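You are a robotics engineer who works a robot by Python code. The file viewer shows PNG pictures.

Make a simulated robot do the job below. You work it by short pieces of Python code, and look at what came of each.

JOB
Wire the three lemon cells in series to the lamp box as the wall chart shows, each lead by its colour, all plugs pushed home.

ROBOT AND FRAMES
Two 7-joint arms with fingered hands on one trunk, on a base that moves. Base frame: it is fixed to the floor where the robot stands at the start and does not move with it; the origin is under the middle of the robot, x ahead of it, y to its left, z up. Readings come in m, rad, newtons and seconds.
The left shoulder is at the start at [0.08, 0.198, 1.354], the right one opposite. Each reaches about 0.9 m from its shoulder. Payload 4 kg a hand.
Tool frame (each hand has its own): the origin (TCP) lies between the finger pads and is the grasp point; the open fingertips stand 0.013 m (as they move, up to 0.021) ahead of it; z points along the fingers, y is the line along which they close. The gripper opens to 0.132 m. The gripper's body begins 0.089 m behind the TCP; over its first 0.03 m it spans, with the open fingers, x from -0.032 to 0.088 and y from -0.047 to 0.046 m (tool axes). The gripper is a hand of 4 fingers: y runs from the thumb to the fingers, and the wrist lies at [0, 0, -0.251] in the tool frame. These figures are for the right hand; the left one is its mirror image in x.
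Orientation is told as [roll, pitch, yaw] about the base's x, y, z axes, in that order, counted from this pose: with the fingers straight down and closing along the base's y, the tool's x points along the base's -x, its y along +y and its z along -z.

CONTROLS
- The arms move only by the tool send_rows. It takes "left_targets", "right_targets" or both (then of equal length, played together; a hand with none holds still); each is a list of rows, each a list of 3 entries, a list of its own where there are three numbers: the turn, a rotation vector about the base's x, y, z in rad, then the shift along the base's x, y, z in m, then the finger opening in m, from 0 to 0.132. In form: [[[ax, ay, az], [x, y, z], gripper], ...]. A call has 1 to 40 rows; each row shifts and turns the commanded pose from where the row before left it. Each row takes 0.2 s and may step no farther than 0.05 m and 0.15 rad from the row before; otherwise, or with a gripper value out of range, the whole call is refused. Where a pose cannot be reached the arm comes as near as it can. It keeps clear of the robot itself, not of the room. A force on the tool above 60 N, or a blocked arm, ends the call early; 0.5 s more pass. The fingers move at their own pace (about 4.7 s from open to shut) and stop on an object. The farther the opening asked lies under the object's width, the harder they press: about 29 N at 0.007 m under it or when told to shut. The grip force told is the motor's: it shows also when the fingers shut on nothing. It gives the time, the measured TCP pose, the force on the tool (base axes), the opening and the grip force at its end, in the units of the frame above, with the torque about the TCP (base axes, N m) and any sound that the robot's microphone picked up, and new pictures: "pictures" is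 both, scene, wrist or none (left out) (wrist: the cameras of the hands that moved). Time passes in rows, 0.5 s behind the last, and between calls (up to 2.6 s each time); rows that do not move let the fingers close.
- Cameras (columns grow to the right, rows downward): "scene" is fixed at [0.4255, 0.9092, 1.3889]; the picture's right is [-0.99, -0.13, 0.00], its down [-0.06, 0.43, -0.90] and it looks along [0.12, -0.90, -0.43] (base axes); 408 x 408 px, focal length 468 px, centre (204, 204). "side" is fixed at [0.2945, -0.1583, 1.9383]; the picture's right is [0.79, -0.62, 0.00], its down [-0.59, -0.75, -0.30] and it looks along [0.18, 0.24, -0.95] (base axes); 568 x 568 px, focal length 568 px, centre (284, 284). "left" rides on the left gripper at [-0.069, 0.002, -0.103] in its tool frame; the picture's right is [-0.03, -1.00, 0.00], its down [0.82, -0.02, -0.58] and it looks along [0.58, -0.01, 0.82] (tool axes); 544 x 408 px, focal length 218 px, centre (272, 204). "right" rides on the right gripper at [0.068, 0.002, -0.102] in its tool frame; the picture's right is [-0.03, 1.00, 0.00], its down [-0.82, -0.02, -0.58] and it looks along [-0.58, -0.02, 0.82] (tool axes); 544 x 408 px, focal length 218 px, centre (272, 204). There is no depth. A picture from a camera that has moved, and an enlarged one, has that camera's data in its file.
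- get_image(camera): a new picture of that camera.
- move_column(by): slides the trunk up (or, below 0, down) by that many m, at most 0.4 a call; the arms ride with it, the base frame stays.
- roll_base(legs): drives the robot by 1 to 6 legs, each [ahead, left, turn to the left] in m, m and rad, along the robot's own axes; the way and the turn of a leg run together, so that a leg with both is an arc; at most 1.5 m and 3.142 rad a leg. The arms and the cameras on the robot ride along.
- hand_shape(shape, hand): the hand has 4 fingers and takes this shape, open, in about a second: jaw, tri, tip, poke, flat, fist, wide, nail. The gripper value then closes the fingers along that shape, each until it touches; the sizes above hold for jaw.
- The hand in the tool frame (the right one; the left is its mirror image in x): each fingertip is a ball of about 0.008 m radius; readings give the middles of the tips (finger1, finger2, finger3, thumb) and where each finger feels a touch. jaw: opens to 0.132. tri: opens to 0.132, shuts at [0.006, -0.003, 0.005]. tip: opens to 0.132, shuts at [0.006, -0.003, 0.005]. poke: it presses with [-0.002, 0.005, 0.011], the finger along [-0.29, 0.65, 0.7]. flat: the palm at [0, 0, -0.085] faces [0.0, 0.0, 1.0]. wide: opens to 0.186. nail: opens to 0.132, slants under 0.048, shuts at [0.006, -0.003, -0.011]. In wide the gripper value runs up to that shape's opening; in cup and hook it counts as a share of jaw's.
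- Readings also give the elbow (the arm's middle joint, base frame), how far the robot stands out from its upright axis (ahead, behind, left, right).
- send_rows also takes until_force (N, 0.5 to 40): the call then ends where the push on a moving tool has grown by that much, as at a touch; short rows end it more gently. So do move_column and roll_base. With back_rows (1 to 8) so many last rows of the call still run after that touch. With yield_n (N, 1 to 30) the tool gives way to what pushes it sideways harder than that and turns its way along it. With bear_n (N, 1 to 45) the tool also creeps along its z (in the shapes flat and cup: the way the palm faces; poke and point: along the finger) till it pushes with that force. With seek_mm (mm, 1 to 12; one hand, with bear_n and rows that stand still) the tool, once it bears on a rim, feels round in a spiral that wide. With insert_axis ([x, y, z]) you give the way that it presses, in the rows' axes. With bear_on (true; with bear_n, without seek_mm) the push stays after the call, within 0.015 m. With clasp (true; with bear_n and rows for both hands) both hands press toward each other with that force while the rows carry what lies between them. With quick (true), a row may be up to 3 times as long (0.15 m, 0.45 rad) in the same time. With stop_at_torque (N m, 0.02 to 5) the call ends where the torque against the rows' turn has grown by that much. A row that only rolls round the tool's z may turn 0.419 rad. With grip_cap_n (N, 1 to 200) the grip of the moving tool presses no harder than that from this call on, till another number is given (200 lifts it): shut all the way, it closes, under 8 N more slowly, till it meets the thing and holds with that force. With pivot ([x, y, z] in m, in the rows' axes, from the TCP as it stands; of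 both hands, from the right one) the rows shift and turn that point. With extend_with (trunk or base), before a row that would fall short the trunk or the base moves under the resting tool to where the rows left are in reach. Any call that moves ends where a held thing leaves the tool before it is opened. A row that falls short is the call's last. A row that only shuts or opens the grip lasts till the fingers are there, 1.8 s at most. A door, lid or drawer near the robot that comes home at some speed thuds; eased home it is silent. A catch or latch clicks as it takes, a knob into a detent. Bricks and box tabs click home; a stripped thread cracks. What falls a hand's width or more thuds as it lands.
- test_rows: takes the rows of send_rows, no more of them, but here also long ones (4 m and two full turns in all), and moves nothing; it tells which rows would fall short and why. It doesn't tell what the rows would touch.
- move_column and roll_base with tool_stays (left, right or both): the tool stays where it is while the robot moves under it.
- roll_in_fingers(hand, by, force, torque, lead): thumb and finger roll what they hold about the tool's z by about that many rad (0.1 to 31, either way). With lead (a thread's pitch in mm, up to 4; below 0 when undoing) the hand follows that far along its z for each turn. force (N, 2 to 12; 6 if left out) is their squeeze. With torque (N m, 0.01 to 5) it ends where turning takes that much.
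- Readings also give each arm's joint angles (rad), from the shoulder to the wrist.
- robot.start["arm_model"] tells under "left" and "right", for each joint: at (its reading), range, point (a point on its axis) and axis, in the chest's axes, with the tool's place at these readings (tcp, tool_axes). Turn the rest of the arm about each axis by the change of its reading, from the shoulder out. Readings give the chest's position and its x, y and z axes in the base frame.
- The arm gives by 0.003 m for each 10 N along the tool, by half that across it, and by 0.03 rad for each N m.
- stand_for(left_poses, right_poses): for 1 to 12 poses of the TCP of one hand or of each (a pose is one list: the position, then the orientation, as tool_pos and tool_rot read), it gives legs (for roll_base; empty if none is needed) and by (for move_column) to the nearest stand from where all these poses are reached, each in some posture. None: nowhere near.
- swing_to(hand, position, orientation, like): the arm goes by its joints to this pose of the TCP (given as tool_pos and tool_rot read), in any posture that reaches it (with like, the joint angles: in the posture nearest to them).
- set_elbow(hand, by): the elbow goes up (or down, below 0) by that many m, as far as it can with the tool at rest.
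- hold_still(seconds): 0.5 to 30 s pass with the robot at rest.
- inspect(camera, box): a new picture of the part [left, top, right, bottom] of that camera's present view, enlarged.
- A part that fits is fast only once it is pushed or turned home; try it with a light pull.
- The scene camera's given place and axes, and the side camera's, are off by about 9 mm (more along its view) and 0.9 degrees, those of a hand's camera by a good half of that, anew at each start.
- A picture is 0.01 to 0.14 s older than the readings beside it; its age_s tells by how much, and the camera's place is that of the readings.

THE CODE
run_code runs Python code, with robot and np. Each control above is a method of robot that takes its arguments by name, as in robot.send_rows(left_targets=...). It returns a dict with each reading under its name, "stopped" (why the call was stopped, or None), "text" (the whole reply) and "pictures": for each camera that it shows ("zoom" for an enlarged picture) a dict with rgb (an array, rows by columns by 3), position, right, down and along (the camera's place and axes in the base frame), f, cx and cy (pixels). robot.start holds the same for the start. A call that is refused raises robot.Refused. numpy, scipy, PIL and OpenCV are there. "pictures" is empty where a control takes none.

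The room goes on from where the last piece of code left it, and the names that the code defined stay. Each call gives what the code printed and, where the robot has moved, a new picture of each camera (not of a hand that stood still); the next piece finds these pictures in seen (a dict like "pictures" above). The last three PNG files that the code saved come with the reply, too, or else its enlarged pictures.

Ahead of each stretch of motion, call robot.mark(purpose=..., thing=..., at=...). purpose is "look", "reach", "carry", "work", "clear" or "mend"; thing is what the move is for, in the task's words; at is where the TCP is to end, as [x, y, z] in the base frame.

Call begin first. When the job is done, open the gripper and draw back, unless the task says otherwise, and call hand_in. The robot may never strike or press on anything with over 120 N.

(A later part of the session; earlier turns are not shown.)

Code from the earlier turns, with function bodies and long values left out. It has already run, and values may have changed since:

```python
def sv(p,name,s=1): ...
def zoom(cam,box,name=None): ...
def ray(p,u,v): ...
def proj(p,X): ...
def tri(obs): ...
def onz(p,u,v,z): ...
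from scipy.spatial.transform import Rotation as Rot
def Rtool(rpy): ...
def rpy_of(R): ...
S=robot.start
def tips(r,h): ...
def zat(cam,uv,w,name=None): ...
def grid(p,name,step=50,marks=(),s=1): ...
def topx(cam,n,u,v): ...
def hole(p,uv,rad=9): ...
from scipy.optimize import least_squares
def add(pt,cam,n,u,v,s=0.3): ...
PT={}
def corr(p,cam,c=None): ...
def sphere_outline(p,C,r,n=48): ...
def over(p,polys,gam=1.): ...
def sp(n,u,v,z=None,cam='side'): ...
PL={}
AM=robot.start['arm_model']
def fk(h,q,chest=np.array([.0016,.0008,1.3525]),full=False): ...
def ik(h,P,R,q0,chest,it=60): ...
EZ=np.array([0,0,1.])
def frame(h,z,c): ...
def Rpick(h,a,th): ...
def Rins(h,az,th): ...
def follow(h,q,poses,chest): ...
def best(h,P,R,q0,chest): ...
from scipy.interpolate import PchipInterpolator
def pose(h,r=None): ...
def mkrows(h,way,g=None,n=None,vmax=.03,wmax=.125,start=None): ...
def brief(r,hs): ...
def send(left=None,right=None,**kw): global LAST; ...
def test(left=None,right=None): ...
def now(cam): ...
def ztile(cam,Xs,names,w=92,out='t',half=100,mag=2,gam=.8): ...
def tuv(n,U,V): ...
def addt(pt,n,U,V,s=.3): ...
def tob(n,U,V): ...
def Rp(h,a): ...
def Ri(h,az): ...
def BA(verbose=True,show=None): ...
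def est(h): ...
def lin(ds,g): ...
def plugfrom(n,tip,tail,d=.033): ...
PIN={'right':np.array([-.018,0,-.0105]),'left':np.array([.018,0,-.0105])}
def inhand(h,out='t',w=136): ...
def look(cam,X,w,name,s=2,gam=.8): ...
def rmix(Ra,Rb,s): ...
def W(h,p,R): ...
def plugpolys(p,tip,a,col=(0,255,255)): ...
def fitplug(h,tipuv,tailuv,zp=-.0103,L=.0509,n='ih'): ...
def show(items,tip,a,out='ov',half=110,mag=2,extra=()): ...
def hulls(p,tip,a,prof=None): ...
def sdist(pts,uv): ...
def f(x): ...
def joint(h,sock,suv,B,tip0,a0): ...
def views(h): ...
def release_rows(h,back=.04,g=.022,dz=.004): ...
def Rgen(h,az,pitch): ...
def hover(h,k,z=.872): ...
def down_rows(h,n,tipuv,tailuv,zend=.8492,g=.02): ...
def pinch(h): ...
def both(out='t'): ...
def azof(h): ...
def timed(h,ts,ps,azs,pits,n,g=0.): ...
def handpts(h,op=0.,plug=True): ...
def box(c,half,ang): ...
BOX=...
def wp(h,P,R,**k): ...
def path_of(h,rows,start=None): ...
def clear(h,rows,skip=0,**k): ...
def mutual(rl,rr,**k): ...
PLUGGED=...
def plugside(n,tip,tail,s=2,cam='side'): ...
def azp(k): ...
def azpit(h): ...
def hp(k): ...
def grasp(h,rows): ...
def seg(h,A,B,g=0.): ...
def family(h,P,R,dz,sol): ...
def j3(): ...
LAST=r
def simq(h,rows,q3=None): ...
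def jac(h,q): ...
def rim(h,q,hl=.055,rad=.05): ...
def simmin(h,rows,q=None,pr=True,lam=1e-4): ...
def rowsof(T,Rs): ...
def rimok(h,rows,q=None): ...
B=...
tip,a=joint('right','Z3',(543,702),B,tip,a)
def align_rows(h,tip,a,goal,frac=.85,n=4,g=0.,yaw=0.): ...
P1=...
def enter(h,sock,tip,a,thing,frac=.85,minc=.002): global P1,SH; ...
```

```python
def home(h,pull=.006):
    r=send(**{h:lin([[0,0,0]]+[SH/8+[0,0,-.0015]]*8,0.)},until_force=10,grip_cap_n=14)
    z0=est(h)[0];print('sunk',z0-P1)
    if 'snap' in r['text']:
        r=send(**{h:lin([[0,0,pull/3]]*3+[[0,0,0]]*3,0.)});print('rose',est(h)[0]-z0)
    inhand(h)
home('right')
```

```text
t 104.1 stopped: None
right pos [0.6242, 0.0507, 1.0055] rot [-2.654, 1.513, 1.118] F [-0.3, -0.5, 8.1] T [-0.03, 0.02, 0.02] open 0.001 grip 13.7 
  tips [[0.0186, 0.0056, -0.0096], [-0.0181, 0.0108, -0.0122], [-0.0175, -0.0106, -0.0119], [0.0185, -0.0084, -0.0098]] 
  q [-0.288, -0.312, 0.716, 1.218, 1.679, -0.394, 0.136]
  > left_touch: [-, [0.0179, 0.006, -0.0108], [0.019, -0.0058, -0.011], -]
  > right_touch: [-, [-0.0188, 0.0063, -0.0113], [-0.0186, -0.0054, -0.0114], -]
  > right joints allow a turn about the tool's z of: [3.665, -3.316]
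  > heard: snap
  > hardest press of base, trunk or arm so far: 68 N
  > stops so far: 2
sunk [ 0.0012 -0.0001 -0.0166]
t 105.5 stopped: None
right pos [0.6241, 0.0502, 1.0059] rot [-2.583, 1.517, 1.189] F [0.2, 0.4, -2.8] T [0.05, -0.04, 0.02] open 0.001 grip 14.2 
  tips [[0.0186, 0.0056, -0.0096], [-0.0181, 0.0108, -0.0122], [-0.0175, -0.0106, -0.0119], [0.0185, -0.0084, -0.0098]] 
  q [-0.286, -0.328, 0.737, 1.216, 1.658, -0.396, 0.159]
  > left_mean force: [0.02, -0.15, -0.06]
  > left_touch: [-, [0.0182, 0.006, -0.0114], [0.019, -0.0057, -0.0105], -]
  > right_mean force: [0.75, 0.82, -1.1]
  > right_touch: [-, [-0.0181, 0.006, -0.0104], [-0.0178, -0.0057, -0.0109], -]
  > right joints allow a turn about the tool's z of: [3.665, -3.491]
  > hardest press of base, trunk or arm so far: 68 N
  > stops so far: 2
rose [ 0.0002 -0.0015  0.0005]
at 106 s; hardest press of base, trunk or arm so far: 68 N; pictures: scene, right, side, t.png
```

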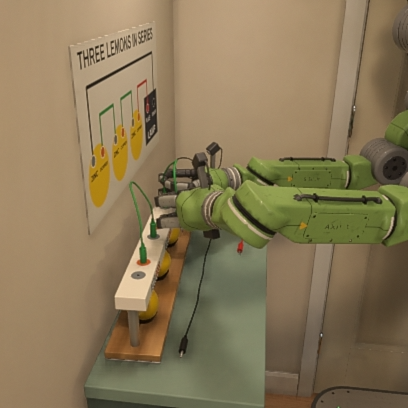

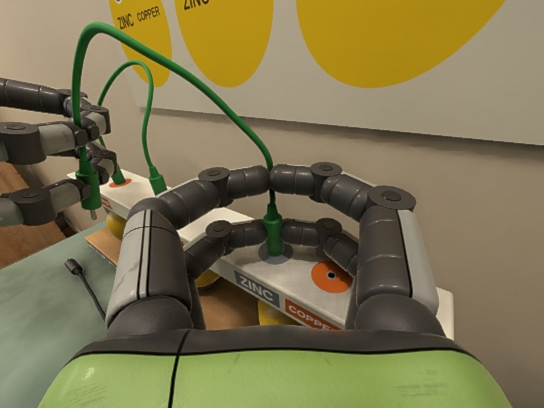

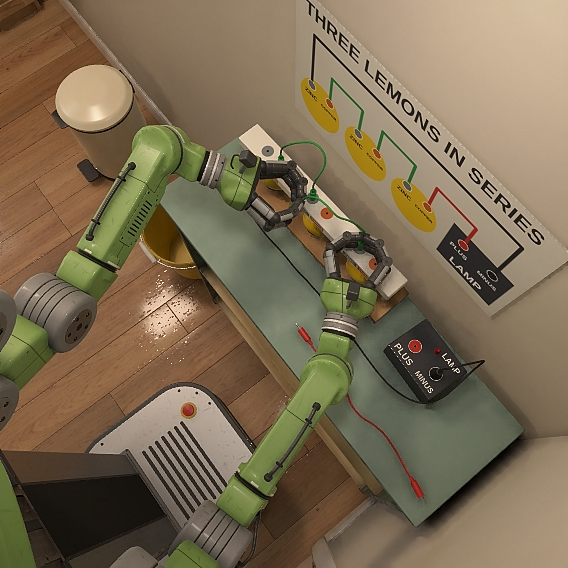

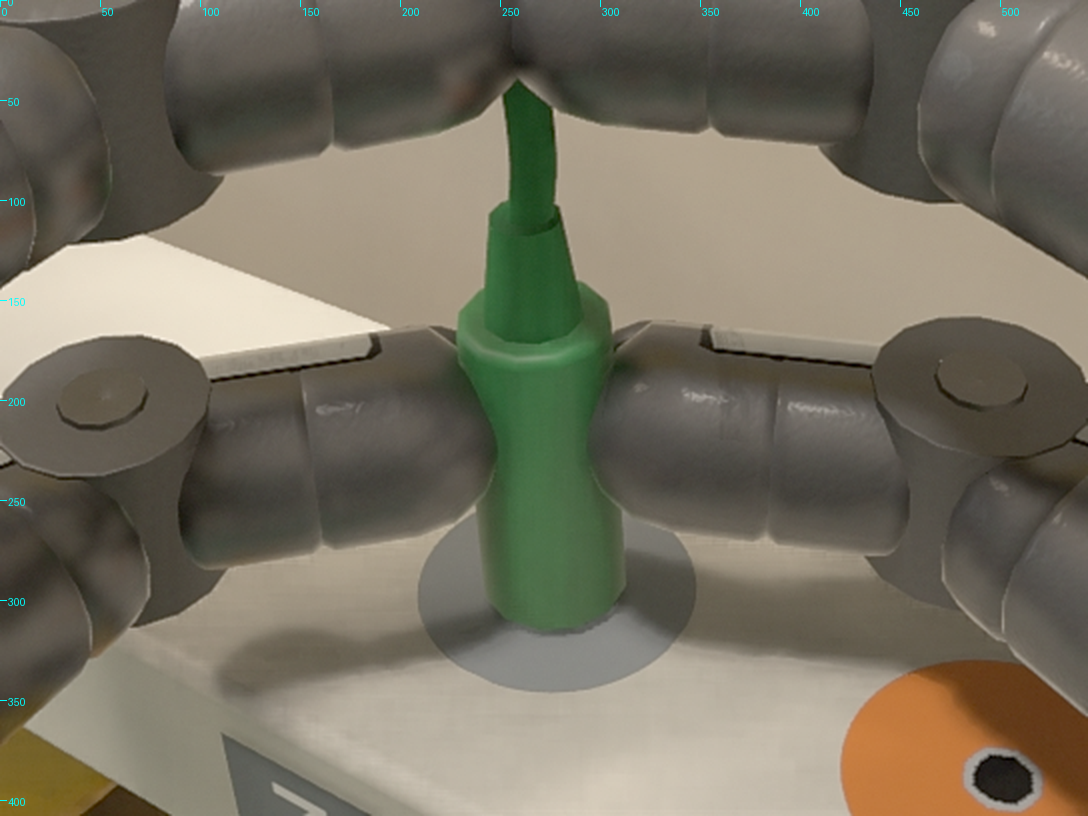

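```python
rows,Pe=release_rows('right',g=.02)
if rimok('right',rows)>.01:
    robot.mark(purpose='clear',thing="green plug in lemon 3's ZINC",at=Pe.round(3).tolist())
    r=send(right=rows);PLUGGED+=['Z3']
def withq3(h,q3):
    q=np.array(LAST[h+'_joint angles']);P,R=fk(h,q,np.zeros(3))
    for v in np.linspace(q[2],q3,6)[1:]:
        def f(x):
            p,r=fk(h,np.insert(x,2,v),np.zeros(3));return np.r_[P-p,.3*Rot.from_matrix(R@r.T).as_rotvec()]
        q=np.insert(least_squares(f,np.delete(q,2)).x,2,v)
    return q
n=18;a0,p0=azpit('left')
rl,T,_=timed('left',[0,.3,.55,1],[[.575,.148,1.014],[.588,.137,1.015],PT['C2']+EZ*.046],[a0,-34,-13,24],[p0,0,-7,-2],n)
clear('left',rl)
e0=fk('left',LAST['left_joint angles'],np.zeros(3),True)[2][3][2]
for q3 in(.9,.6,.4,.2):
    q=withq3('left',q3);print('q3',q3,'elbow by',fk('left',q,np.zeros(3),True)[2][3][2]-e0);simmin('left',rl,q,2);rimok('left',rl,q)
look('side',np.array([.44,-.335,.857]),94,'h2')
```

```text
right column clearance 0.044 end q [-0.24 -0.48  0.78  1.33  1.65 -0.45  0.19]
t 108.6 stopped: None
right pos [0.5915, 0.0276, 1.0107] rot [-2.592, 1.52, 1.179] F [-0.3, -0.2, 0.3] T [0.0, 0.04, 0.0] open 0.0207 grip 0.1 
  tips [[0.0183, 0.0192, -0.011], [-0.018, 0.0179, -0.0109], [-0.0185, -0.0182, -0.01], [0.0175, -0.0193, -0.0107]] 
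  q [-0.243, -0.475, 0.782, 1.33, 1.648, -0.447, 0.199]
  > left_touch: [-, [0.018, 0.0063, -0.0111], [0.0198, -0.006, -0.0107], -]
  > right joints allow a turn about the tool's z of: [3.491, -3.491]
  > hardest press of base, trunk or arm so far: 68 N
  > stops so far: 2
left max rot 0.101 max step 0.004
left clear {'bar': (0.0125, 9), 'C1': (0.0307, 0), 'Z2': (0.0047, 17), 'Z3': (0.0156, 18)}
q3 0.9 elbow by -0.06420112145179993
[[ 0.401 -0.297  0.9    1.331  1.709 -1.756  0.97   0.009  0.107]
 [ 0.395 -0.337  0.861  1.37   1.713 -1.62   0.882  0.002  0.105]
 [ 0.354 -0.417  0.789  1.445  1.711 -1.328  0.694 -0.013  0.104]
 [ 0.271 -0.483  0.726  1.513  1.689 -1.008  0.505 -0.03   0.109]
 [ 0.13  -0.524  0.655  1.577  1.665 -0.612  0.277 -0.047  0.125]
 [-0.039 -0.521  0.594  1.621  1.611 -0.196  0.077 -0.057  0.147]
 [-0.196 -0.534  0.659  1.559  1.492  0.192 -0.04  -0.065  0.169]
 [-0.333 -0.494  0.712  1.471  1.433  0.558 -0.204 -0.062  0.187]
 [-0.437 -0.405  0.743  1.371  1.388  0.892 -0.371 -0.05   0.196]
 [-0.474 -0.348  0.757  1.314  1.371  1.047 -0.454 -0.042  0.197]]
left column clearance 0.002 end q [-0.47 -0.35  0.76  1.31  1.37  1.05 -0.45]
q3 0.6 elbow by -0.08679537977411053
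[[ 0.401 -0.143  0.6    1.554  1.721 -1.797  1.06   0.032  0.117]
 [ 0.395 -0.184  0.563  1.588  1.713 -1.653  0.966  0.025  0.115]
 [ 0.354 -0.263  0.496  1.652  1.688 -1.348  0.773  0.01   0.113]
 [ 0.271 -0.332  0.441  1.708  1.641 -1.021  0.588 -0.008  0.116]
 [ 0.13  -0.382  0.387  1.756  1.576 -0.619  0.384 -0.026  0.127]
 [-0.039 -0.42   0.404  1.747  1.4   -0.201  0.292 -0.042  0.146]
 [-0.196 -0.631  0.843  1.425  1.218  0.202  0.234 -0.078  0.172]
 [-0.333 -0.642  1.004  1.244  1.275  0.565 -0.029 -0.082  0.194]
 [-0.437 -0.553  1.054  1.116  1.293  0.891 -0.239 -0.07   0.205]
 [-0.474 -0.49   1.068  1.052  1.298  1.042 -0.334 -0.061  0.207]]
left column clearance 0.016 end q [-0.47 -0.49  1.07  1.05  1.3   1.04 -0.33]
q3 0.4 elbow by -0.09796386112698344
[[ 0.401 -0.039  0.4    1.689  1.728 -1.818  1.105  0.048  0.124]
 [ 0.395 -0.081  0.366  1.719  1.714 -1.67   1.008  0.041  0.121]
 [ 0.354 -0.163  0.305  1.775  1.677 -1.359  0.811  0.025  0.118]
 [ 0.271 -0.235  0.256  1.824  1.62  -1.029  0.627  0.007  0.12 ]
 [ 0.13  -0.289  0.212  1.863  1.536 -0.624  0.433 -0.011  0.129]
 [-0.039 -0.342  0.256  1.839  1.283 -0.208  0.415 -0.03   0.146]
 [-0.196 -0.701  0.98   1.318  1.011  0.22   0.434 -0.088  0.174]
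 [-0.333 -0.734  1.199  1.075  1.151  0.582  0.102 -0.093  0.198]
 [-0.437 -0.639  1.258  0.927  1.216  0.898 -0.137 -0.081  0.21 ]
 [-0.474 -0.57   1.27   0.858  1.238  1.045 -0.24  -0.072  0.212]]
left column clearance 0.024 end q [-0.47 -0.57  1.27  0.86  1.24  1.04 -0.24]
q3 0.2 elbow by -0.10599675943992246
[[ 0.401  0.065  0.2    1.813  1.734 -1.834  1.138  0.064  0.131]
 [ 0.395  0.021  0.17   1.838  1.715 -1.682  1.037  0.057  0.128]
 [ 0.354 -0.065  0.117  1.886  1.671 -1.367  0.837  0.04   0.124]
 [ 0.271 -0.141  0.076  1.929  1.607 -1.034  0.652  0.022  0.124]
 [ 0.13  -0.2    0.041  1.962  1.511 -0.628  0.465  0.003  0.131]
 [-0.039 -0.251  0.082  1.94   1.193 -0.216  0.511 -0.015  0.145]
 [-0.196 -0.796  1.17   1.16   0.759  0.263  0.67  -0.099  0.176]
 [-0.333 -0.825  1.415  0.868  1.003  0.614  0.253 -0.103  0.201]
 [-0.437 -0.715  1.472  0.699  1.123  0.915 -0.018 -0.09   0.214]
 [-0.474 -0.635  1.478  0.626  1.165  1.054 -0.13  -0.08   0.216]]
left column clearance 0.026 end q [-0.47 -0.63  1.48  0.63  1.17  1.05 -0.13]
at 109 s; hardest press of base, trunk or arm so far: 68 N; pictures: scene, right, side, h2.png
```

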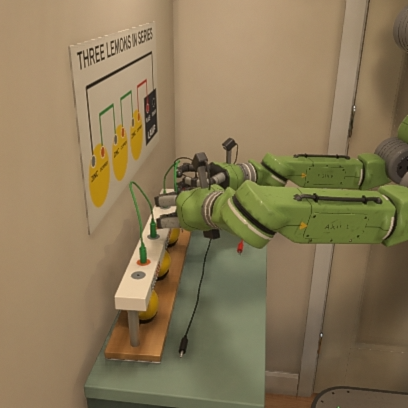

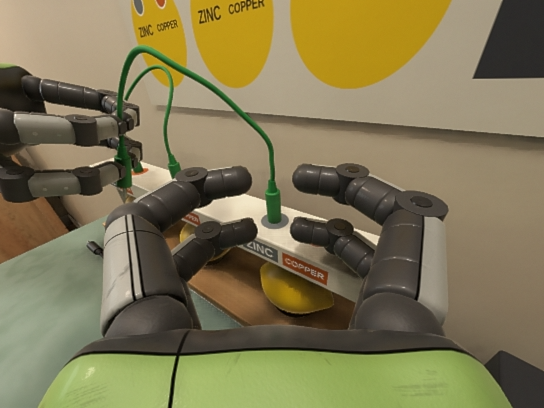

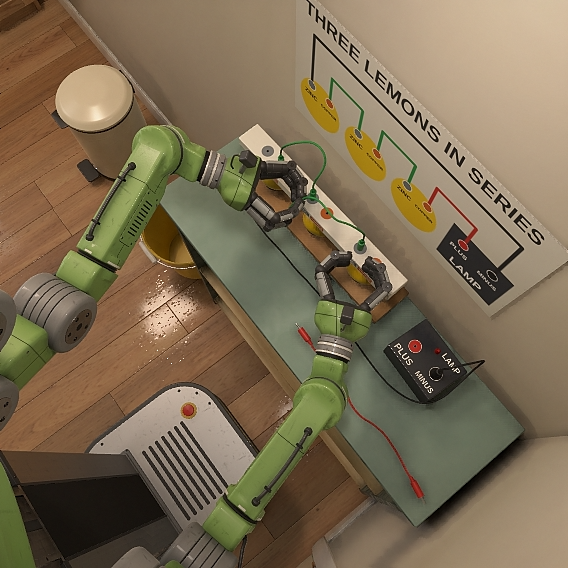

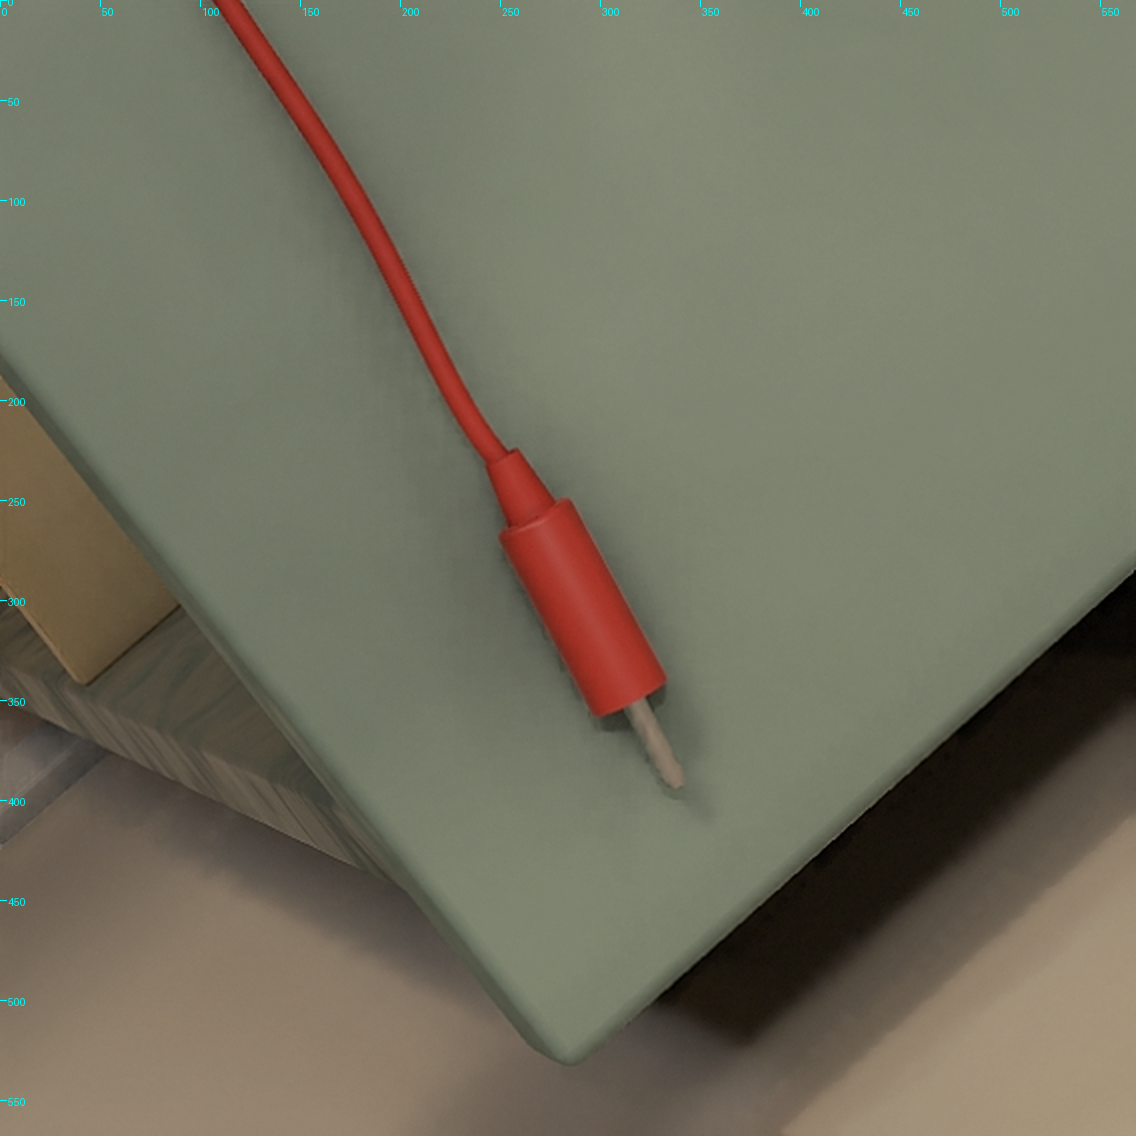

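```python
PL['rB']=plugside('h2',(678,786),(502,456))
robot.mark(purpose='carry',thing="second green lead's left plug to lemon 2's COPPER",at=T[-1].round(3).tolist())
r=robot.set_elbow(hand='left',by=-.10);LAST=r;brief(r,['left']);j3()
BOX['wallR']=box([.4,-.505,1],[1,.1,1],0)
n=22;a0,p0=azpit('left')
for pm in(-7,-10,-12):
    rl,T,_=timed('left',[0,.35,.62,.8,1],[[.573,.15,1.014],[.586,.137,1.015],[.599,.134,1.016],PT['C2']+EZ*.046],[a0,-35,-13,7,27],[p0,0,pm,pm*.8,-2],n)
    print(pm);clear('left',rl);rimok('left',rl)
a0r,p0r=azpit('right')
rr,T2,RR2=timed('right',[0,.3,.65,1],[[.53,-.045,.985],[.465,-.21,.945],hp('rB')],[a0r,48,70,azp('rB')],[p0r,28,72,90],n,.02)
clear('right',rr,op=.006,plug=False);rimok('right',rr);simmin('right',rr,None,3);mutual(rl,rr)
```

```text
len 0.0508 pinch [ 0.4388 -0.3341  0.8573] ang -101.7
t 110.2 stopped: None
left pos [0.5714, 0.1554, 1.027] rot [0.003, -1.241, -0.911] F [-0.6, 0.9, 0.4] T [0.02, -0.02, 0.0] open 0.0031 grip 4.6 
  tips [[-0.0182, 0.0066, -0.0098], [0.0184, 0.0124, -0.0117], [0.018, -0.0115, -0.0117], [-0.0179, -0.0084, -0.0103]] 
  q [0.401, -0.56, 1.487, 0.796, 1.693, -1.649, 0.726]
  > left_touch: [-, [0.0181, 0.0063, -0.011], [0.0192, -0.006, -0.0106], -]
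  > hardest press of base, trunk or arm so far: 68 N
  > stops so far: 2
left j3 [-0.0036  0.1618 -0.142 ] elbow [0.1385, 0.2223, 1.099]
right j3 [ 0.004  -0.2169 -0.1493] elbow [0.086, -0.1987, 1.0161]
chest [0.0028, 0.0001, 1.3148] [-0.726, 0.114]
left max rot 0.102 max step 0.004
-7
left clear {'bar': (0.0127, 13), 'C1': (0.0309, 0), 'Z2': (0.0065, 22), 'Z3': (0.0138, 22)}
left column clearance 0.000 end q [-0.49  0.01  0.1   1.72  1.4   1.15 -0.61]
left max rot 0.102 max step 0.004
-10
left clear {'bar': (0.0128, 12), 'C1': (0.0309, 0), 'Z2': (0.0065, 22), 'Z3': (0.0138, 22)}
left column clearance 0.000 end q [-0.49  0.15 -0.18  1.87  1.41  1.15 -0.63]
left max rot 0.103 max step 0.004
-12
left clear {'bar': (0.0128, 12), 'C1': (0.0309, 0), 'Z2': (0.0065, 22), 'Z3': (0.0138, 22)}
left column clearance 0.000 end q [-0.49 -0.49  1.16  0.92  4.99 -1.13 -2.84]
right max rot 0.141 max step 0.029
right clear {'bar': (0.01, 0), 'table': (0.0245, 22), 'wallR': (0.0335, 22), 'Z3': (0.0323, 0)}
right column clearance 0.000 end q [ 0.32 -0.48  1.36  0.93  0.84 -2.29  0.72]
[[-0.243 -0.476  0.782  1.332  1.648 -0.449  0.199 -0.058 -0.176]
 [-0.169 -0.661  1.081  1.255  1.35  -0.658  0.58  -0.082 -0.17 ]
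 [-0.032 -0.771  1.323  1.222  1.217 -1.128  0.91  -0.09  -0.149]
 [ 0.087 -0.741  1.511  1.1    1.238 -1.676  1.101 -0.079 -0.13 ]
 [ 0.159 -0.63   1.632  0.893  1.24  -2.157  1.151 -0.06  -0.121]
 [ 0.204 -0.574  1.615  0.837  1.137 -2.342  1.059 -0.048 -0.116]
 [ 0.252 -0.537  1.509  0.883  0.983 -2.365  0.901 -0.039 -0.111]
 [ 0.313 -0.486  1.376  0.931  0.851 -2.304  0.736 -0.026 -0.107]]
mutual [0.082 0.083 0.085 0.09  0.097 0.106 0.116 0.126 0.138 0.153 0.172 0.194 0.215 0.22  0.226 0.234 0.243 0.241 0.229 0.217 0.207 0.203 0.202]
at 110 s; hardest press of base, trunk or arm so far: 68 N; pictures: scene, side
```

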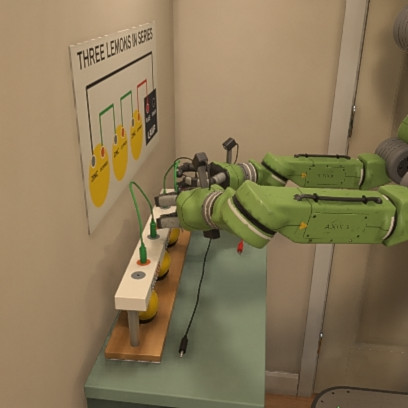

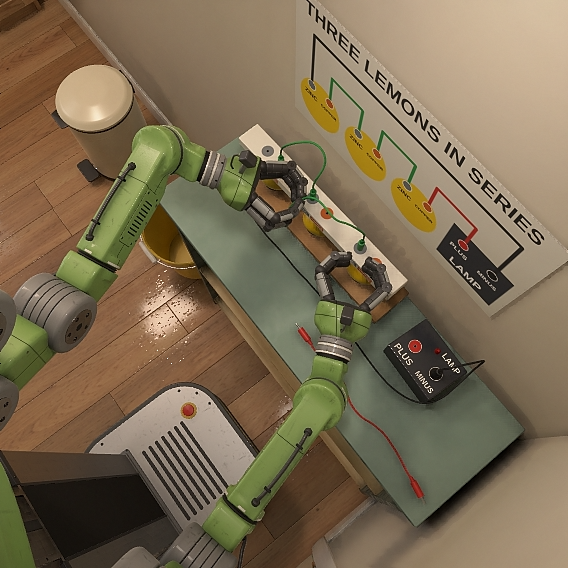

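```python
def solve(h,P,R,q3,q0):
    chest=np.array(LAST['chest position']);Pn,Rn=est(h);pf,rf=fk(h,LAST[h+'_joint angles'],chest)
    def f(x):
        p,r=fk(h,np.insert(x,2,q3),chest);return np.r_[P-(p+Pn-pf),.3*Rot.from_matrix(R@r.T).as_rotvec()]
    s=least_squares(f,np.delete(q0,2));assert s.cost<1e-9;return np.insert(s.x,2,q3)
def jrows(h,qs,m=6):
    Q=[qs[0]]+[a_+(b_-a_)*t for a_,b_ in zip(qs[:-1],qs[1:]) for t in np.linspace(0,1,m+1)[1:]]
    X=[fk(h,q,np.zeros(3)) for q in Q];return [seg(h,X[i],X[i+1]) for i in range(len(X)-1)],Q
qn=np.array(LAST['left_joint angles'])
for pp,az,pt,q3 in[([.562,.168,1.014],-52,19,.4),([.562,.152,1.018],-35,0,.3),([.565,.14,1.018],-22,-7,.25)]:
    Pt,Rt=W('left',pp,Rgen('left',az,pt));qt=solve('left',Pt,Rt,q3,withq3('left',q3));rows,Q=jrows('left',[qn,qt])
    print(pp,az,qt.round(2));clear('left',rows)
    print(np.array([np.r_[P+R@PIN['left'],rim('left',q)] for (P,R),q in zip(path_of('left',rows),Q)]).round(3))
```

```text
[0.562, 0.168, 1.014] -52 [ 0.4  -0.04  0.4   1.69  1.73 -1.82  1.11]
left clear {'bar': (0.0246, 3), 'C1': (0.026, 3), 'Z2': (0.0039, 3)}
[[ 0.561  0.168  1.014 -0.028  0.092]
 [ 0.565  0.169  1.01  -0.016  0.097]
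 [ 0.567  0.17   1.007 -0.004  0.102]
 [ 0.568  0.17   1.006  0.008  0.107]
 [ 0.567  0.17   1.007  0.021  0.113]
 [ 0.565  0.169  1.009  0.035  0.118]
 [ 0.562  0.168  1.014  0.048  0.124]]
[0.562, 0.152, 1.018] -35 [ 0.32 -0.27  0.3   1.83  1.66 -1.12  0.66]
left clear {'bar': (0.0127, 3), 'lemon1': (0.0384, 3), 'C1': (0.0296, 1), 'Z2': (-0.0013, 3)}
[[ 0.561  0.168  1.014 -0.028  0.092]
 [ 0.57   0.165  1.006 -0.023  0.096]
 [ 0.575  0.162  1.001 -0.018  0.1  ]
 [ 0.577  0.159  1.    -0.013  0.104]
 [ 0.575  0.156  1.002 -0.007  0.108]
 [ 0.57   0.154  1.008 -0.001  0.111]
 [ 0.562  0.152  1.018  0.005  0.115]]
[0.565, 0.14, 1.018] -22 [ 0.12 -0.37  0.25  1.88  1.63 -0.59  0.32]
left clear {'bar': (0.0012, 3), 'C1': (0.0309, 0), 'Z2': (-0.0094, 2)}
[[ 0.561  0.168  1.014 -0.028  0.092]
 [ 0.577  0.155  1.008 -0.029  0.098]
 [ 0.586  0.144  1.004 -0.028  0.105]
 [ 0.589  0.137  1.004 -0.028  0.111]
 [ 0.586  0.134  1.006 -0.027  0.117]
 [ 0.578  0.135  1.01  -0.026  0.123]
 [ 0.565  0.14   1.018 -0.024  0.128]]
at 110 s; hardest press of base, trunk or arm so far: 68 N; pictures: none, as the robot has not moved
```

```python
Pt,Rt=W('left',[.545,.15,1.022],Rgen('left',-48,12));qt=solve('left',Pt,Rt,.35,withq3('left',.35));rows,Q=jrows('left',[qn,qt])
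print(qt.round(3),[rim('left',q).round(3) for q in Q])
if min(clear('left',rows),mutual(rows,lin([[0,0,0]]*len(rows),0)))>.01:
    r=robot.swing_to(hand='left',position=Pt.tolist(),orientation=rpy_of(Rt).tolist(),like=qt.tolist());LAST=r;brief(r,['left','right']);j3()
```

```text
[ 0.384 -0.152  0.35   1.824  1.708 -1.624  1.012] [array([-0.028,  0.092]), array([-0.019,  0.096]), array([-0.01,  0.1 ]), array([-0.001,  0.104]), array([0.009, 0.109]), array([0.019, 0.113]), array([0.029, 0.117])]
left clear {'bar': (0.0269, 2), 'C1': (0.0298, 1), 'Z2': (0.0063, 2)}
mutual [0.082 0.08  0.079 0.076 0.074 0.071 0.07 ]
at 110 s; hardest press of base, trunk or arm so far: 68 N; pictures: none, as the robot has not moved
```

```python
Pt,Rt=W('left',[.523,.152,1.02],Rgen('left',-50,14));qt=solve('left',Pt,Rt,.38,withq3('left',.38));rows,Q=jrows('left',[qn,qt],10)
print(qt.round(3),[rim('left',q).round(3) for q in Q])
if min(clear('left',rows),mutual(rows,lin([[0,0,0]]*len(rows),0)))>.009:
    r=robot.swing_to(hand='left',position=Pt.tolist(),orientation=rpy_of(Rt).tolist(),like=qt.tolist());LAST=r;brief(r,['left','right']);j3()
```

```text
[ 0.416 -0.194  0.38   1.856  1.754 -1.73   1.061] [array([-0.028,  0.092]), array([-0.023,  0.094]), array([-0.018,  0.095]), array([-0.013,  0.098]), array([-0.008,  0.1  ]), array([-0.002,  0.102]), array([0.003, 0.104]), array([0.009, 0.106]), array([0.014, 0.108]), array([0.02 , 0.111]), array([0.025, 0.113])]
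left clear {'bar': (0.0294, 4), 'C1': (0.0307, 1), 'Z2': (0.0108, 2)}
mutual [0.082 0.082 0.081 0.081 0.08  0.079 0.078 0.076 0.075 0.074 0.074]
t 111.9 stopped: None
left pos [0.5327, 0.14, 1.0365] rot [0.009, -1.324, -0.88] F [-0.4, 0.1, 0.5] T [0.01, 0.04, 0.0] open 0.0031 grip 5.1 
  tips [[-0.0182, 0.0066, -0.0098], [0.0184, 0.0124, -0.0117], [0.018, -0.0115, -0.0117], [-0.0179, -0.0084, -0.0103]] 
  q [0.414, -0.771, 1.435, 1.086, 1.747, -1.6, 0.719]
right pos [0.5913, 0.0272, 1.0107] rot [-2.6, 1.517, 1.173] F [0.1, 0.1, -0.5] T [0.01, 0.01, -0.03] open 0.0207 grip 0.1 
  tips [[0.0183, 0.0192, -0.011], [-0.018, 0.0179, -0.0109], [-0.0185, -0.0182, -0.01], [0.0175, -0.0193, -0.0107]] 
  q [-0.243, -0.506, 0.846, 1.29, 1.663, -0.449, 0.182]
  > left_touch: [-, [0.0181, 0.006, -0.0109], [0.0189, -0.0061, -0.0105], -]
  > the left upper arm leant on something, up to 36 N
  > hardest press of base, trunk or arm so far: 68 N
  > stops so far: 2
left j3 [-0.0286  0.1495 -0.1202] elbow [0.0925, 0.205, 1.0801]
right j3 [-0.0003 -0.218  -0.147 ] elbow [0.0895, -0.1966, 1.0221]
chest [0.0027, 0.0013, 1.3098] [-0.724, 0.116]
at 112 s; hardest press of base, trunk or arm so far: 68 N; pictures: scene, left, side
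```

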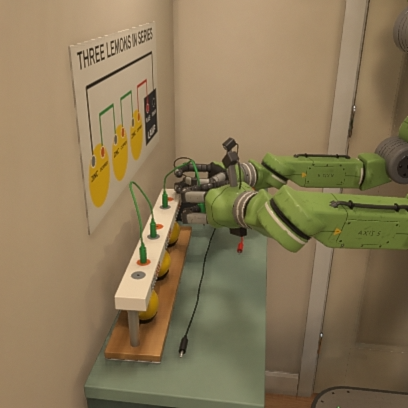

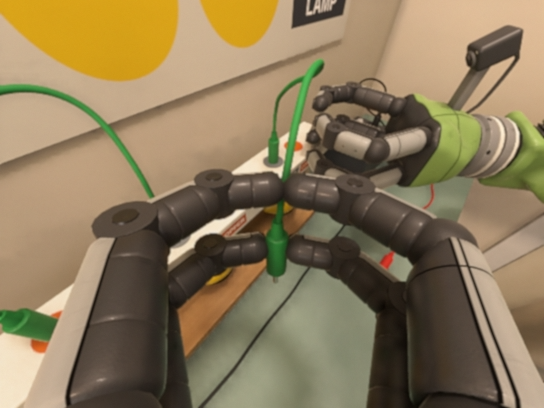

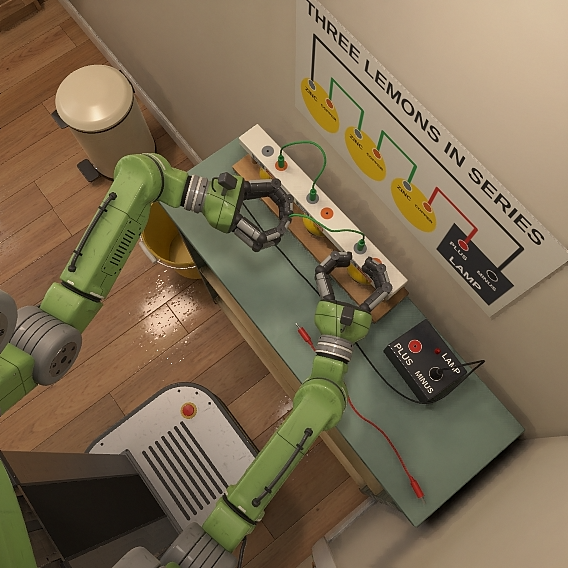

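```python
def plan(h,keys,n,g=0.,k=3):
    """keys: rows of t,x,y,z,az,pitch"""
    K=np.array(keys,float);v=np.minimum(1,np.minimum(np.arange(1,n+1),np.arange(n,0,-1))/k);s=np.clip(np.concatenate([[0],np.cumsum(v)])/v.sum(),0,1)
    X=PchipInterpolator(K[:,0],K[:,1:])(s);Rs=[Rgen(h,x[3],x[4]) for x in X];T=[x[:3]-R@PIN[h] for x,R in zip(X,Rs)]
    return [[Rot.from_matrix(Rs[i+1]@Rs[i].T).as_rotvec().tolist(),(T[i+1]-T[i]).tolist(),g] for i in range(n)]
def chain(h,q,cur,legs):
    rg=np.array(AM[h]['range'])
    for nm,keys in legs:
        o=simmin(h,plan(h,[[0,*cur]]+keys,20),q,0);q=o[-1,:7];cur=keys[-1][1:]
        d=np.hypot(np.maximum(o[:,7]+.049,0),np.maximum(np.abs(o[:,8])-.132,0));m=np.minimum(o[:,:7]-rg[:,0],rg[:,1]-o[:,:7]).min(0)
        print('  ',h,nm,'col %.3f@%d'%(d.min(),d.argmin()),'margin %.2f j%d'%(m.min(),m.argmin()+1),'minq2 %.2f'%o[:,1].min(),q.round(2))
C2h=PT['C2']+EZ*.046;Z1h=PT['Z1']+EZ*.046;Ph=PT['P']+EZ*.046;C3h=PT['C3']+EZ*.046;dn=EZ*.028
LL=[('C2',[[.35,.57,.145,1.016,-35,5],[.62,.586,.137,1.015,-11,-3],[.8,.599,.134,1.016,7,-4],[1,*C2h,27,-2]]),('in',[[1,*(C2h-dn),27,-3]]),('out',[[1,.577,.118,.992,27,-3]]),
('kA',[[.3,.56,.15,.995,-8,-2],[.6,.53,.24,.98,-48,22],[.85,.505,.32,.93,-80,70],[1,.505,.33,.88,-88,90]]),('Z1',[[.13,.49,.33,.888,-88,88],[.45,.505,.32,.965,-72,52],[.75,.56,.315,1.018,-48,18],[1,*Z1h,-28,-2]]),('in',[[1,*(Z1h-dn),-28,-3]]),('out',[[1,.571,.325,.992,-28,-3]])]
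LR=[('rB',[[.3,.53,-.03,.985,48,32],[.65,.47,-.2,.945,70,76],[1,*hp('rB'),azp('rB'),90]]),('dn',[[1,*PL['rB'][0],azp('rB'),90]]),
('P',[[.12,.445,-.325,.89,78,88],[.42,.50,-.23,.955,52,52],[.72,.565,-.16,.965,12,12],[1,*Ph,-18,-2]]),('in',[[1,*(Ph-dn),-18,-3]]),('out',[[1,.553,-.135,.934,-18,-3]]),
('rA',[[.35,.51,-.08,.97,-42,22],[.75,.465,-.015,.93,-78,70],[1,*PL['rA'][0],-93,90]]),
('C3',[[.12,.457,-.003,.89,-92,88],[.42,.50,-.005,.97,-55,50],[.72,.56,-.005,1.016,-5,8],[1,*C3h,28,-2]]),('in',[[1,*(C3h-dn),28,-3]]),('out',[[1,.582,-.013,.992,28,-3]])]
cur={h:[*pinch(h),*azpit(h)] for h in('left','right')}
for b in(.10,.13,.15):
    print('back',b)
    for h,L in(('left',LL),('right',LR)):
        q=simmin(h,lin([[b/10,0,0]]*10,0),None,0)[-1,:7];chain(h,q,cur[h],L)
print('shelf behind',onz(corr(S['pictures']['left'],'left'),340,248,0))
```

```text
back 0.1
   left C2 col 0.015@11 margin 0.38 j3 minq2 -0.40 [-0.39 -0.01  0.83  0.78  1.28  1.01 -0.28]
   left in col 0.068@0 margin 0.71 j4 minq2 -0.01 [-0.39  0.04  0.73  0.75  1.18  1.02 -0.16]
   left out col 0.063@20 margin 0.71 j4 minq2 -0.09 [-0.46 -0.09  0.81  0.83  1.19  1.1  -0.24]
   left kA col 0.006@7 margin 0.33 j4 minq2 -0.49 [ 0.22  0.38  0.76  0.56  0.72 -2.1   0.53]
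   left Z1 col 0.116@20 margin 0.28 j4 minq2 0.05 [ 0.49  0.05  0.9   0.59  1.95 -1.15  0.24]
   left in col 0.116@0 margin 0.52 j4 minq2 0.05 [ 0.49  0.1   0.8   0.56  2.03 -1.16  0.13]
   left out col 0.112@20 margin 0.52 j4 minq2 -0.02 [ 0.57 -0.02  0.88  0.63  2.03 -1.25  0.21]
   right rB col 0.028@5 margin 0.21 j3 minq2 -0.33 [ 0.26 -0.    1.22  0.49  0.73 -2.11  0.7 ]
   right dn col 0.093@0 margin 0.44 j3 minq2 -0.00 [ 0.26  0.01  1.15  0.5   0.68 -2.04  0.66]
   right P col 0.001@13 margin -0.01 j4 minq2 -0.57 [-0.32 -0.23  1.4   0.02  0.83  0.86  0.43]
   right in col 0.049@0 margin -0.01 j4 minq2 -0.23 [-0.32 -0.16  1.24  0.05  0.74  0.91  0.5 ]
   right out col 0.051@9 margin 0.01 j4 minq2 -0.35 [-0.38 -0.35  1.41  0.07  0.78  0.97  0.44]
   right rA col 0.055@0 margin -0.29 j4 minq2 -0.36 [-0.36  0.19  1.25  0.06  2.57  1.81 -0.13]
   right C3 col 0.049@17 margin -0.26 j4 minq2 -0.43 [-0.21 -0.01  0.64  1.05  1.41 -0.34  0.38]
   right in col 0.069@0 margin 0.85 j3 minq2 -0.01 [-0.21  0.09  0.4   1.14  1.64 -0.32  0.13]
   right out col 0.058@20 margin 0.85 j3 minq2 -0.10 [-0.18 -0.1   0.53  1.23  1.55 -0.36  0.25]
back 0.13
   left C2 col 0.036@12 margin 0.46 j3 minq2 -0.26 [-0.37  0.16  0.66  0.77  1.28  0.98 -0.26]
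   left in col 0.088@0 margin 0.70 j4 minq2 0.16 [-0.37  0.21  0.56  0.73  1.17  0.99 -0.13]
   left out col 0.076@20 margin 0.70 j4 minq2 0.07 [-0.43  0.07  0.65  0.83  1.2   1.06 -0.22]
   left kA col 0.020@7 margin 0.20 j4 minq2 -0.38 [ 0.21  0.57  0.63  0.42  0.66 -1.98  0.48]
   left Z1 col 0.137@20 margin 0.16 j4 minq2 0.19 [ 0.46  0.19  0.82  0.48  1.98 -1.12  0.17]
   left in col 0.137@0 margin 0.41 j4 minq2 0.19 [ 0.46  0.25  0.7   0.45  2.07 -1.14  0.06]
   left out col 0.129@20 margin 0.41 j4 minq2 0.11 [ 0.53  0.11  0.81  0.52  2.04 -1.21  0.15]
   right rB col 0.047@5 margin 0.26 j4 minq2 -0.18 [ 0.24  0.16  1.11  0.4   0.69 -2.06  0.68]
   right dn col 0.119@0 margin 0.36 j4 minq2 0.16 [ 0.24  0.18  1.04  0.41  0.66 -1.99  0.64]
   right P col 0.017@14 margin -0.03 j4 minq2 -0.41 [-0.29 -0.07  1.26  0.    0.82  0.84  0.45]
   right in col 0.062@0 margin -0.03 j4 minq2 -0.07 [-0.29  0.01  1.09  0.04  0.73  0.89  0.52]
   right out col 0.053@20 margin 0.00 j4 minq2 -0.19 [-0.35 -0.19  1.28  0.05  0.77  0.94  0.46]
   right rA col 0.053@0 margin -0.32 j4 minq2 -0.20 [-0.34  0.37  1.06  0.03  2.59  1.77 -0.13]
   right C3 col 0.052@17 margin -0.28 j4 minq2 -0.27 [-0.19  0.15  0.51  1.01  1.47 -0.35  0.32]
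   right in col 0.094@0 margin 0.72 j3 minq2 0.15 [-0.19  0.25  0.27  1.09  1.73 -0.34  0.05]
   right out col 0.080@20 margin 0.72 j3 minq2 0.05 [-0.17  0.05  0.42  1.18  1.59 -0.37  0.21]
back 0.15
   left C2 col 0.051@12 margin 0.51 j3 minq2 -0.17 [-0.35  0.28  0.52  0.78  1.28  0.96 -0.24]
   left in col 0.107@0 margin 0.70 j4 minq2 0.28 [-0.35  0.34  0.42  0.73  1.16  0.97 -0.11]
   left out col 0.091@20 margin 0.70 j4 minq2 0.19 [-0.41  0.19  0.51  0.85  1.21  1.04 -0.21]
   left kA col 0.032@7 margin 0.12 j4 minq2 -0.30 [ 0.2   0.73  0.5   0.34  0.61 -1.89  0.44]
   left Z1 col 0.153@20 margin 0.09 j4 minq2 0.31 [ 0.45  0.31  0.74  0.4   2.   -1.11  0.12]
   left in col 0.153@0 margin 0.34 j4 minq2 0.31 [ 0.45  0.38  0.61  0.37  2.09 -1.13  0.01]
   left out col 0.143@20 margin 0.34 j4 minq2 0.22 [ 0.51  0.22  0.75  0.45  2.06 -1.2   0.1 ]
   right rB col 0.063@4 margin 0.20 j4 minq2 -0.07 [ 0.23  0.28  1.02  0.34  0.67 -2.01  0.67]
   right dn col 0.138@0 margin 0.30 j4 minq2 0.28 [ 0.23  0.3   0.95  0.35  0.63 -1.94  0.63]
   right P col 0.030@15 margin -0.01 j4 minq2 -0.31 [-0.28  0.04  1.13  0.02  0.82  0.83  0.45]
   right in col 0.076@0 margin -0.01 j4 minq2 0.04 [-0.28  0.12  0.96  0.06  0.72  0.88  0.53]
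   right out col 0.060@20 margin 0.02 j4 minq2 -0.09 [-0.33 -0.09  1.17  0.07  0.77  0.92  0.46]
   right rA col 0.060@1 margin -0.31 j4 minq2 -0.10 [-0.32  0.5   0.9   0.05  2.6   1.75 -0.14]
   right C3 col 0.056@16 margin -0.27 j4 minq2 -0.17 [-0.19  0.26  0.4   0.99  1.53 -0.35  0.26]
   right in col 0.112@0 margin 0.62 j3 minq2 0.26 [-0.19  0.36  0.17  1.04  1.81 -0.35 -0.03]
   right out col 0.096@20 margin 0.62 j3 minq2 0.15 [-0.16  0.15  0.34  1.15  1.63 -0.38  0.18]
shelf behind [-0.6991 -0.0166  0.    ]
at 112 s; hardest press of base, trunk or arm so far: 68 N; pictures: none, as the robot has not moved
```

```python
before={h:est(h)[0] for h in('left','right')}
robot.mark(purpose='mend',thing="room between the upper arms and the robot's column, holding the second green lead",at=before['left'].round(3).tolist())
r=robot.roll_base(legs=[[-.14,0,0]],tool_stays='both');LAST=r;brief(r,['left','right']);j3();print(r['robot x, y, heading'],r['chest axes'])
for h in before: print(h,est(h)[0]-before[h],rim(h,r[h+'_joint angles']))
```

```text
t 115.8 stopped: None
left pos [0.5323, 0.1391, 1.0362] rot [-0.004, -1.326, -0.869] F [-0.3, -0.5, 0.1] T [0.03, 0.0, -0.04] open 0.0031 grip 4.8 
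  tips [[-0.0179, 0.0059, -0.0097], [0.0184, 0.0124, -0.0117], [0.018, -0.0115, -0.0117], [-0.0179, -0.0084, -0.0103]] 
  q [0.29, -0.115, 1.166, 0.656, 1.665, -1.438, 0.658]
right pos [0.5893, 0.0258, 1.0095] rot [-2.595, 1.52, 1.171] F [0.3, 0.6, -1.1] T [-0.01, 0.0, -0.01] open 0.0207 grip 0.0 
  tips [[0.0183, 0.0192, -0.011], [-0.018, 0.0179, -0.0109], [-0.0185, -0.0182, -0.01], [0.0175, -0.0193, -0.0107]] 
  q [-0.169, 0.084, 0.581, 0.913, 1.799, -0.536, 0.084]
  > left_touch: [-, [0.0177, 0.0062, -0.0115], [0.0183, -0.0061, -0.0109], -]
  > the left upper arm leant on something, up to 36 N
  > hardest press of base, trunk or arm so far: 68 N
  > stops so far: 2
left j3 [ 0.0601  0.1911 -0.1665] elbow [0.0787, 0.2372, 1.0902]
right j3 [ 0.0926 -0.196  -0.1673] elbow [0.0849, -0.1718, 1.0301]
chest [-0.1384, 0.0018, 1.3098] [-0.72, 0.12]
[-0.1387, -0.0003, 0.0] [[1.0, -0.0017, -0.0026], [0.0017, 1.0, -0.0006], [0.0026, 0.0006, 1.0]]
left [-0.0002 -0.0009 -0.0013] [0.0279 0.1241]
right [-0.0014 -0.0015 -0.0008] [ 0.0341 -0.1502]
at 116 s; hardest press of base, trunk or arm so far: 68 N; pictures: scene, side
```

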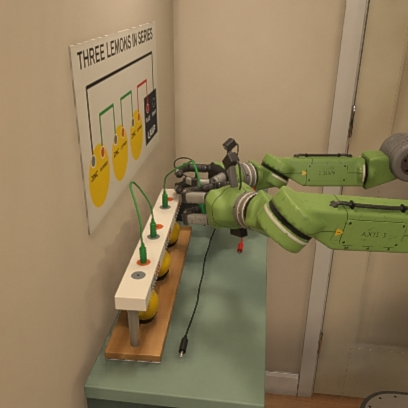

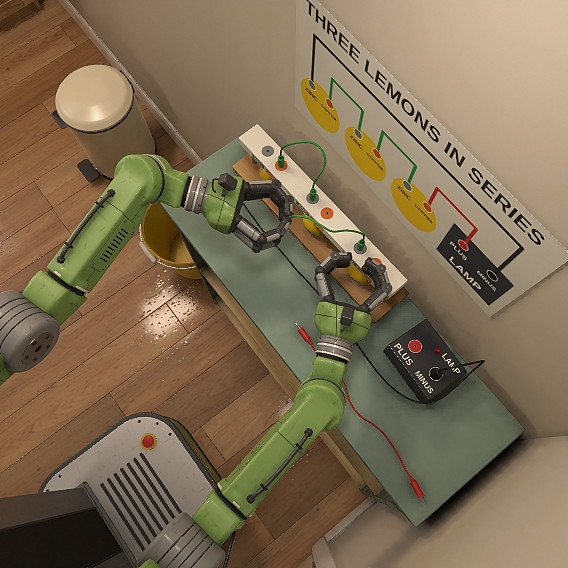

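```python
n=24;a0,p0=azpit('left')
rl,T,_=timed('left',[0,.35,.62,.8,1],[[.565,.145,1.017],[.586,.137,1.016],[.599,.134,1.016],C2h],[a0,-35,-11,8,27],[p0,5,-3,-4,-2],n)
a0r,p0r=azpit('right')
rr,T2,_=timed('right',[0,.3,.65,1],[[.53,-.04,.987],[.465,-.21,.945],hp('rB')],[a0r,48,69,azp('rB')],[p0r,30,73,90],n,.02)
o=[clear('left',rl)>.005,clear('right',rr,op=.006,plug=False)>.005,mutual(rl,rr)>.02,rimok('left',rl)>.025,rimok('right',rr)>.025]
if all(o) and 'every row' in test(left=rl,right=rr):
    robot.mark(purpose='carry',thing="second green lead's left plug to lemon 2's COPPER (right hand on to the red lead)",at=T[-1].round(3).tolist())
    r=send(left=rl,right=rr);views('left')
```

```text
left max rot 0.086 max step 0.006
right max rot 0.124 max step 0.028
left clear {'bar': (0.0132, 24), 'Z2': (0.0065, 24), 'Z3': (0.0138, 24)}
right clear {'bar': (0.0094, 0), 'table': (0.0245, 24), 'wallR': (0.0335, 24), 'Z3': (0.0342, 0)}
mutual [0.074 0.074 0.075 0.078 0.083 0.089 0.097 0.106 0.117 0.13  0.147 0.166 0.188 0.205 0.212 0.22  0.228 0.237 0.241 0.233 0.222 0.213 0.206 0.203 0.202]
left column clearance 0.041 end q [-0.36  0.19  0.65  0.73  1.27  0.97 -0.23]
right column clearance 0.058 end q [ 0.23  0.24  1.    0.45  0.72 -2.09  0.68]
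TEST every row is in reach
left fingertips at the last pose, as now bent (base frame): [[0.609, 0.142, 1.051], [0.606, 0.147, 1.015], [0.616, 0.125, 1.015], [0.614, 0.129, 1.051]]
right fingertips at the last pose, as now bent (base frame): [[0.465, -0.303, 0.884], [0.456, -0.338, 0.884], [0.421, -0.331, 0.883], [0.427, -0.295, 0.884]]
t 121.7 stopped: None
left pos [0.6209, 0.1407, 1.0331] rot [3.048, -1.54, -2.574] F [0.1, 0.6, -1.2] T [0.02, 0.02, 0.01] open 0.0031 grip 5.0 
  tips [[-0.0179, 0.0059, -0.0097], [0.0184, 0.0124, -0.0117], [0.018, -0.0115, -0.0117], [-0.0179, -0.0084, -0.0103]] 
  q [-0.356, 0.182, 0.668, 0.724, 1.272, 0.969, -0.234]
right pos [0.4425, -0.316, 0.8728] rot [-0.002, 0.002, -1.779] F [0.4, -1.2, -0.1] T [0.0, -0.01, -0.02] open 0.0207 grip 0.0 
  tips [[0.0183, 0.0192, -0.011], [-0.018, 0.0179, -0.0109], [-0.0186, -0.0179, -0.0112], [0.0175, -0.0193, -0.0107]] 
  q [0.23, 0.225, 1.03, 0.421, 0.7, -2.066, 0.674]
  > left_touch: [-, [0.0177, 0.0055, -0.0111], [0.0199, -0.0066, -0.0115], -]
  > left joints allow a turn about the tool's z of: [2.967, -3.316]
  > right joints allow a turn about the tool's z of: [2.443, -3.84]
  > hardest press of base, trunk or arm so far: 68 N
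  > stops so far: 2
at 122 s; hardest press of base, trunk or arm so far: 68 N; pictures: scene, right, left, side, t.png, h1.png, h2.png
```

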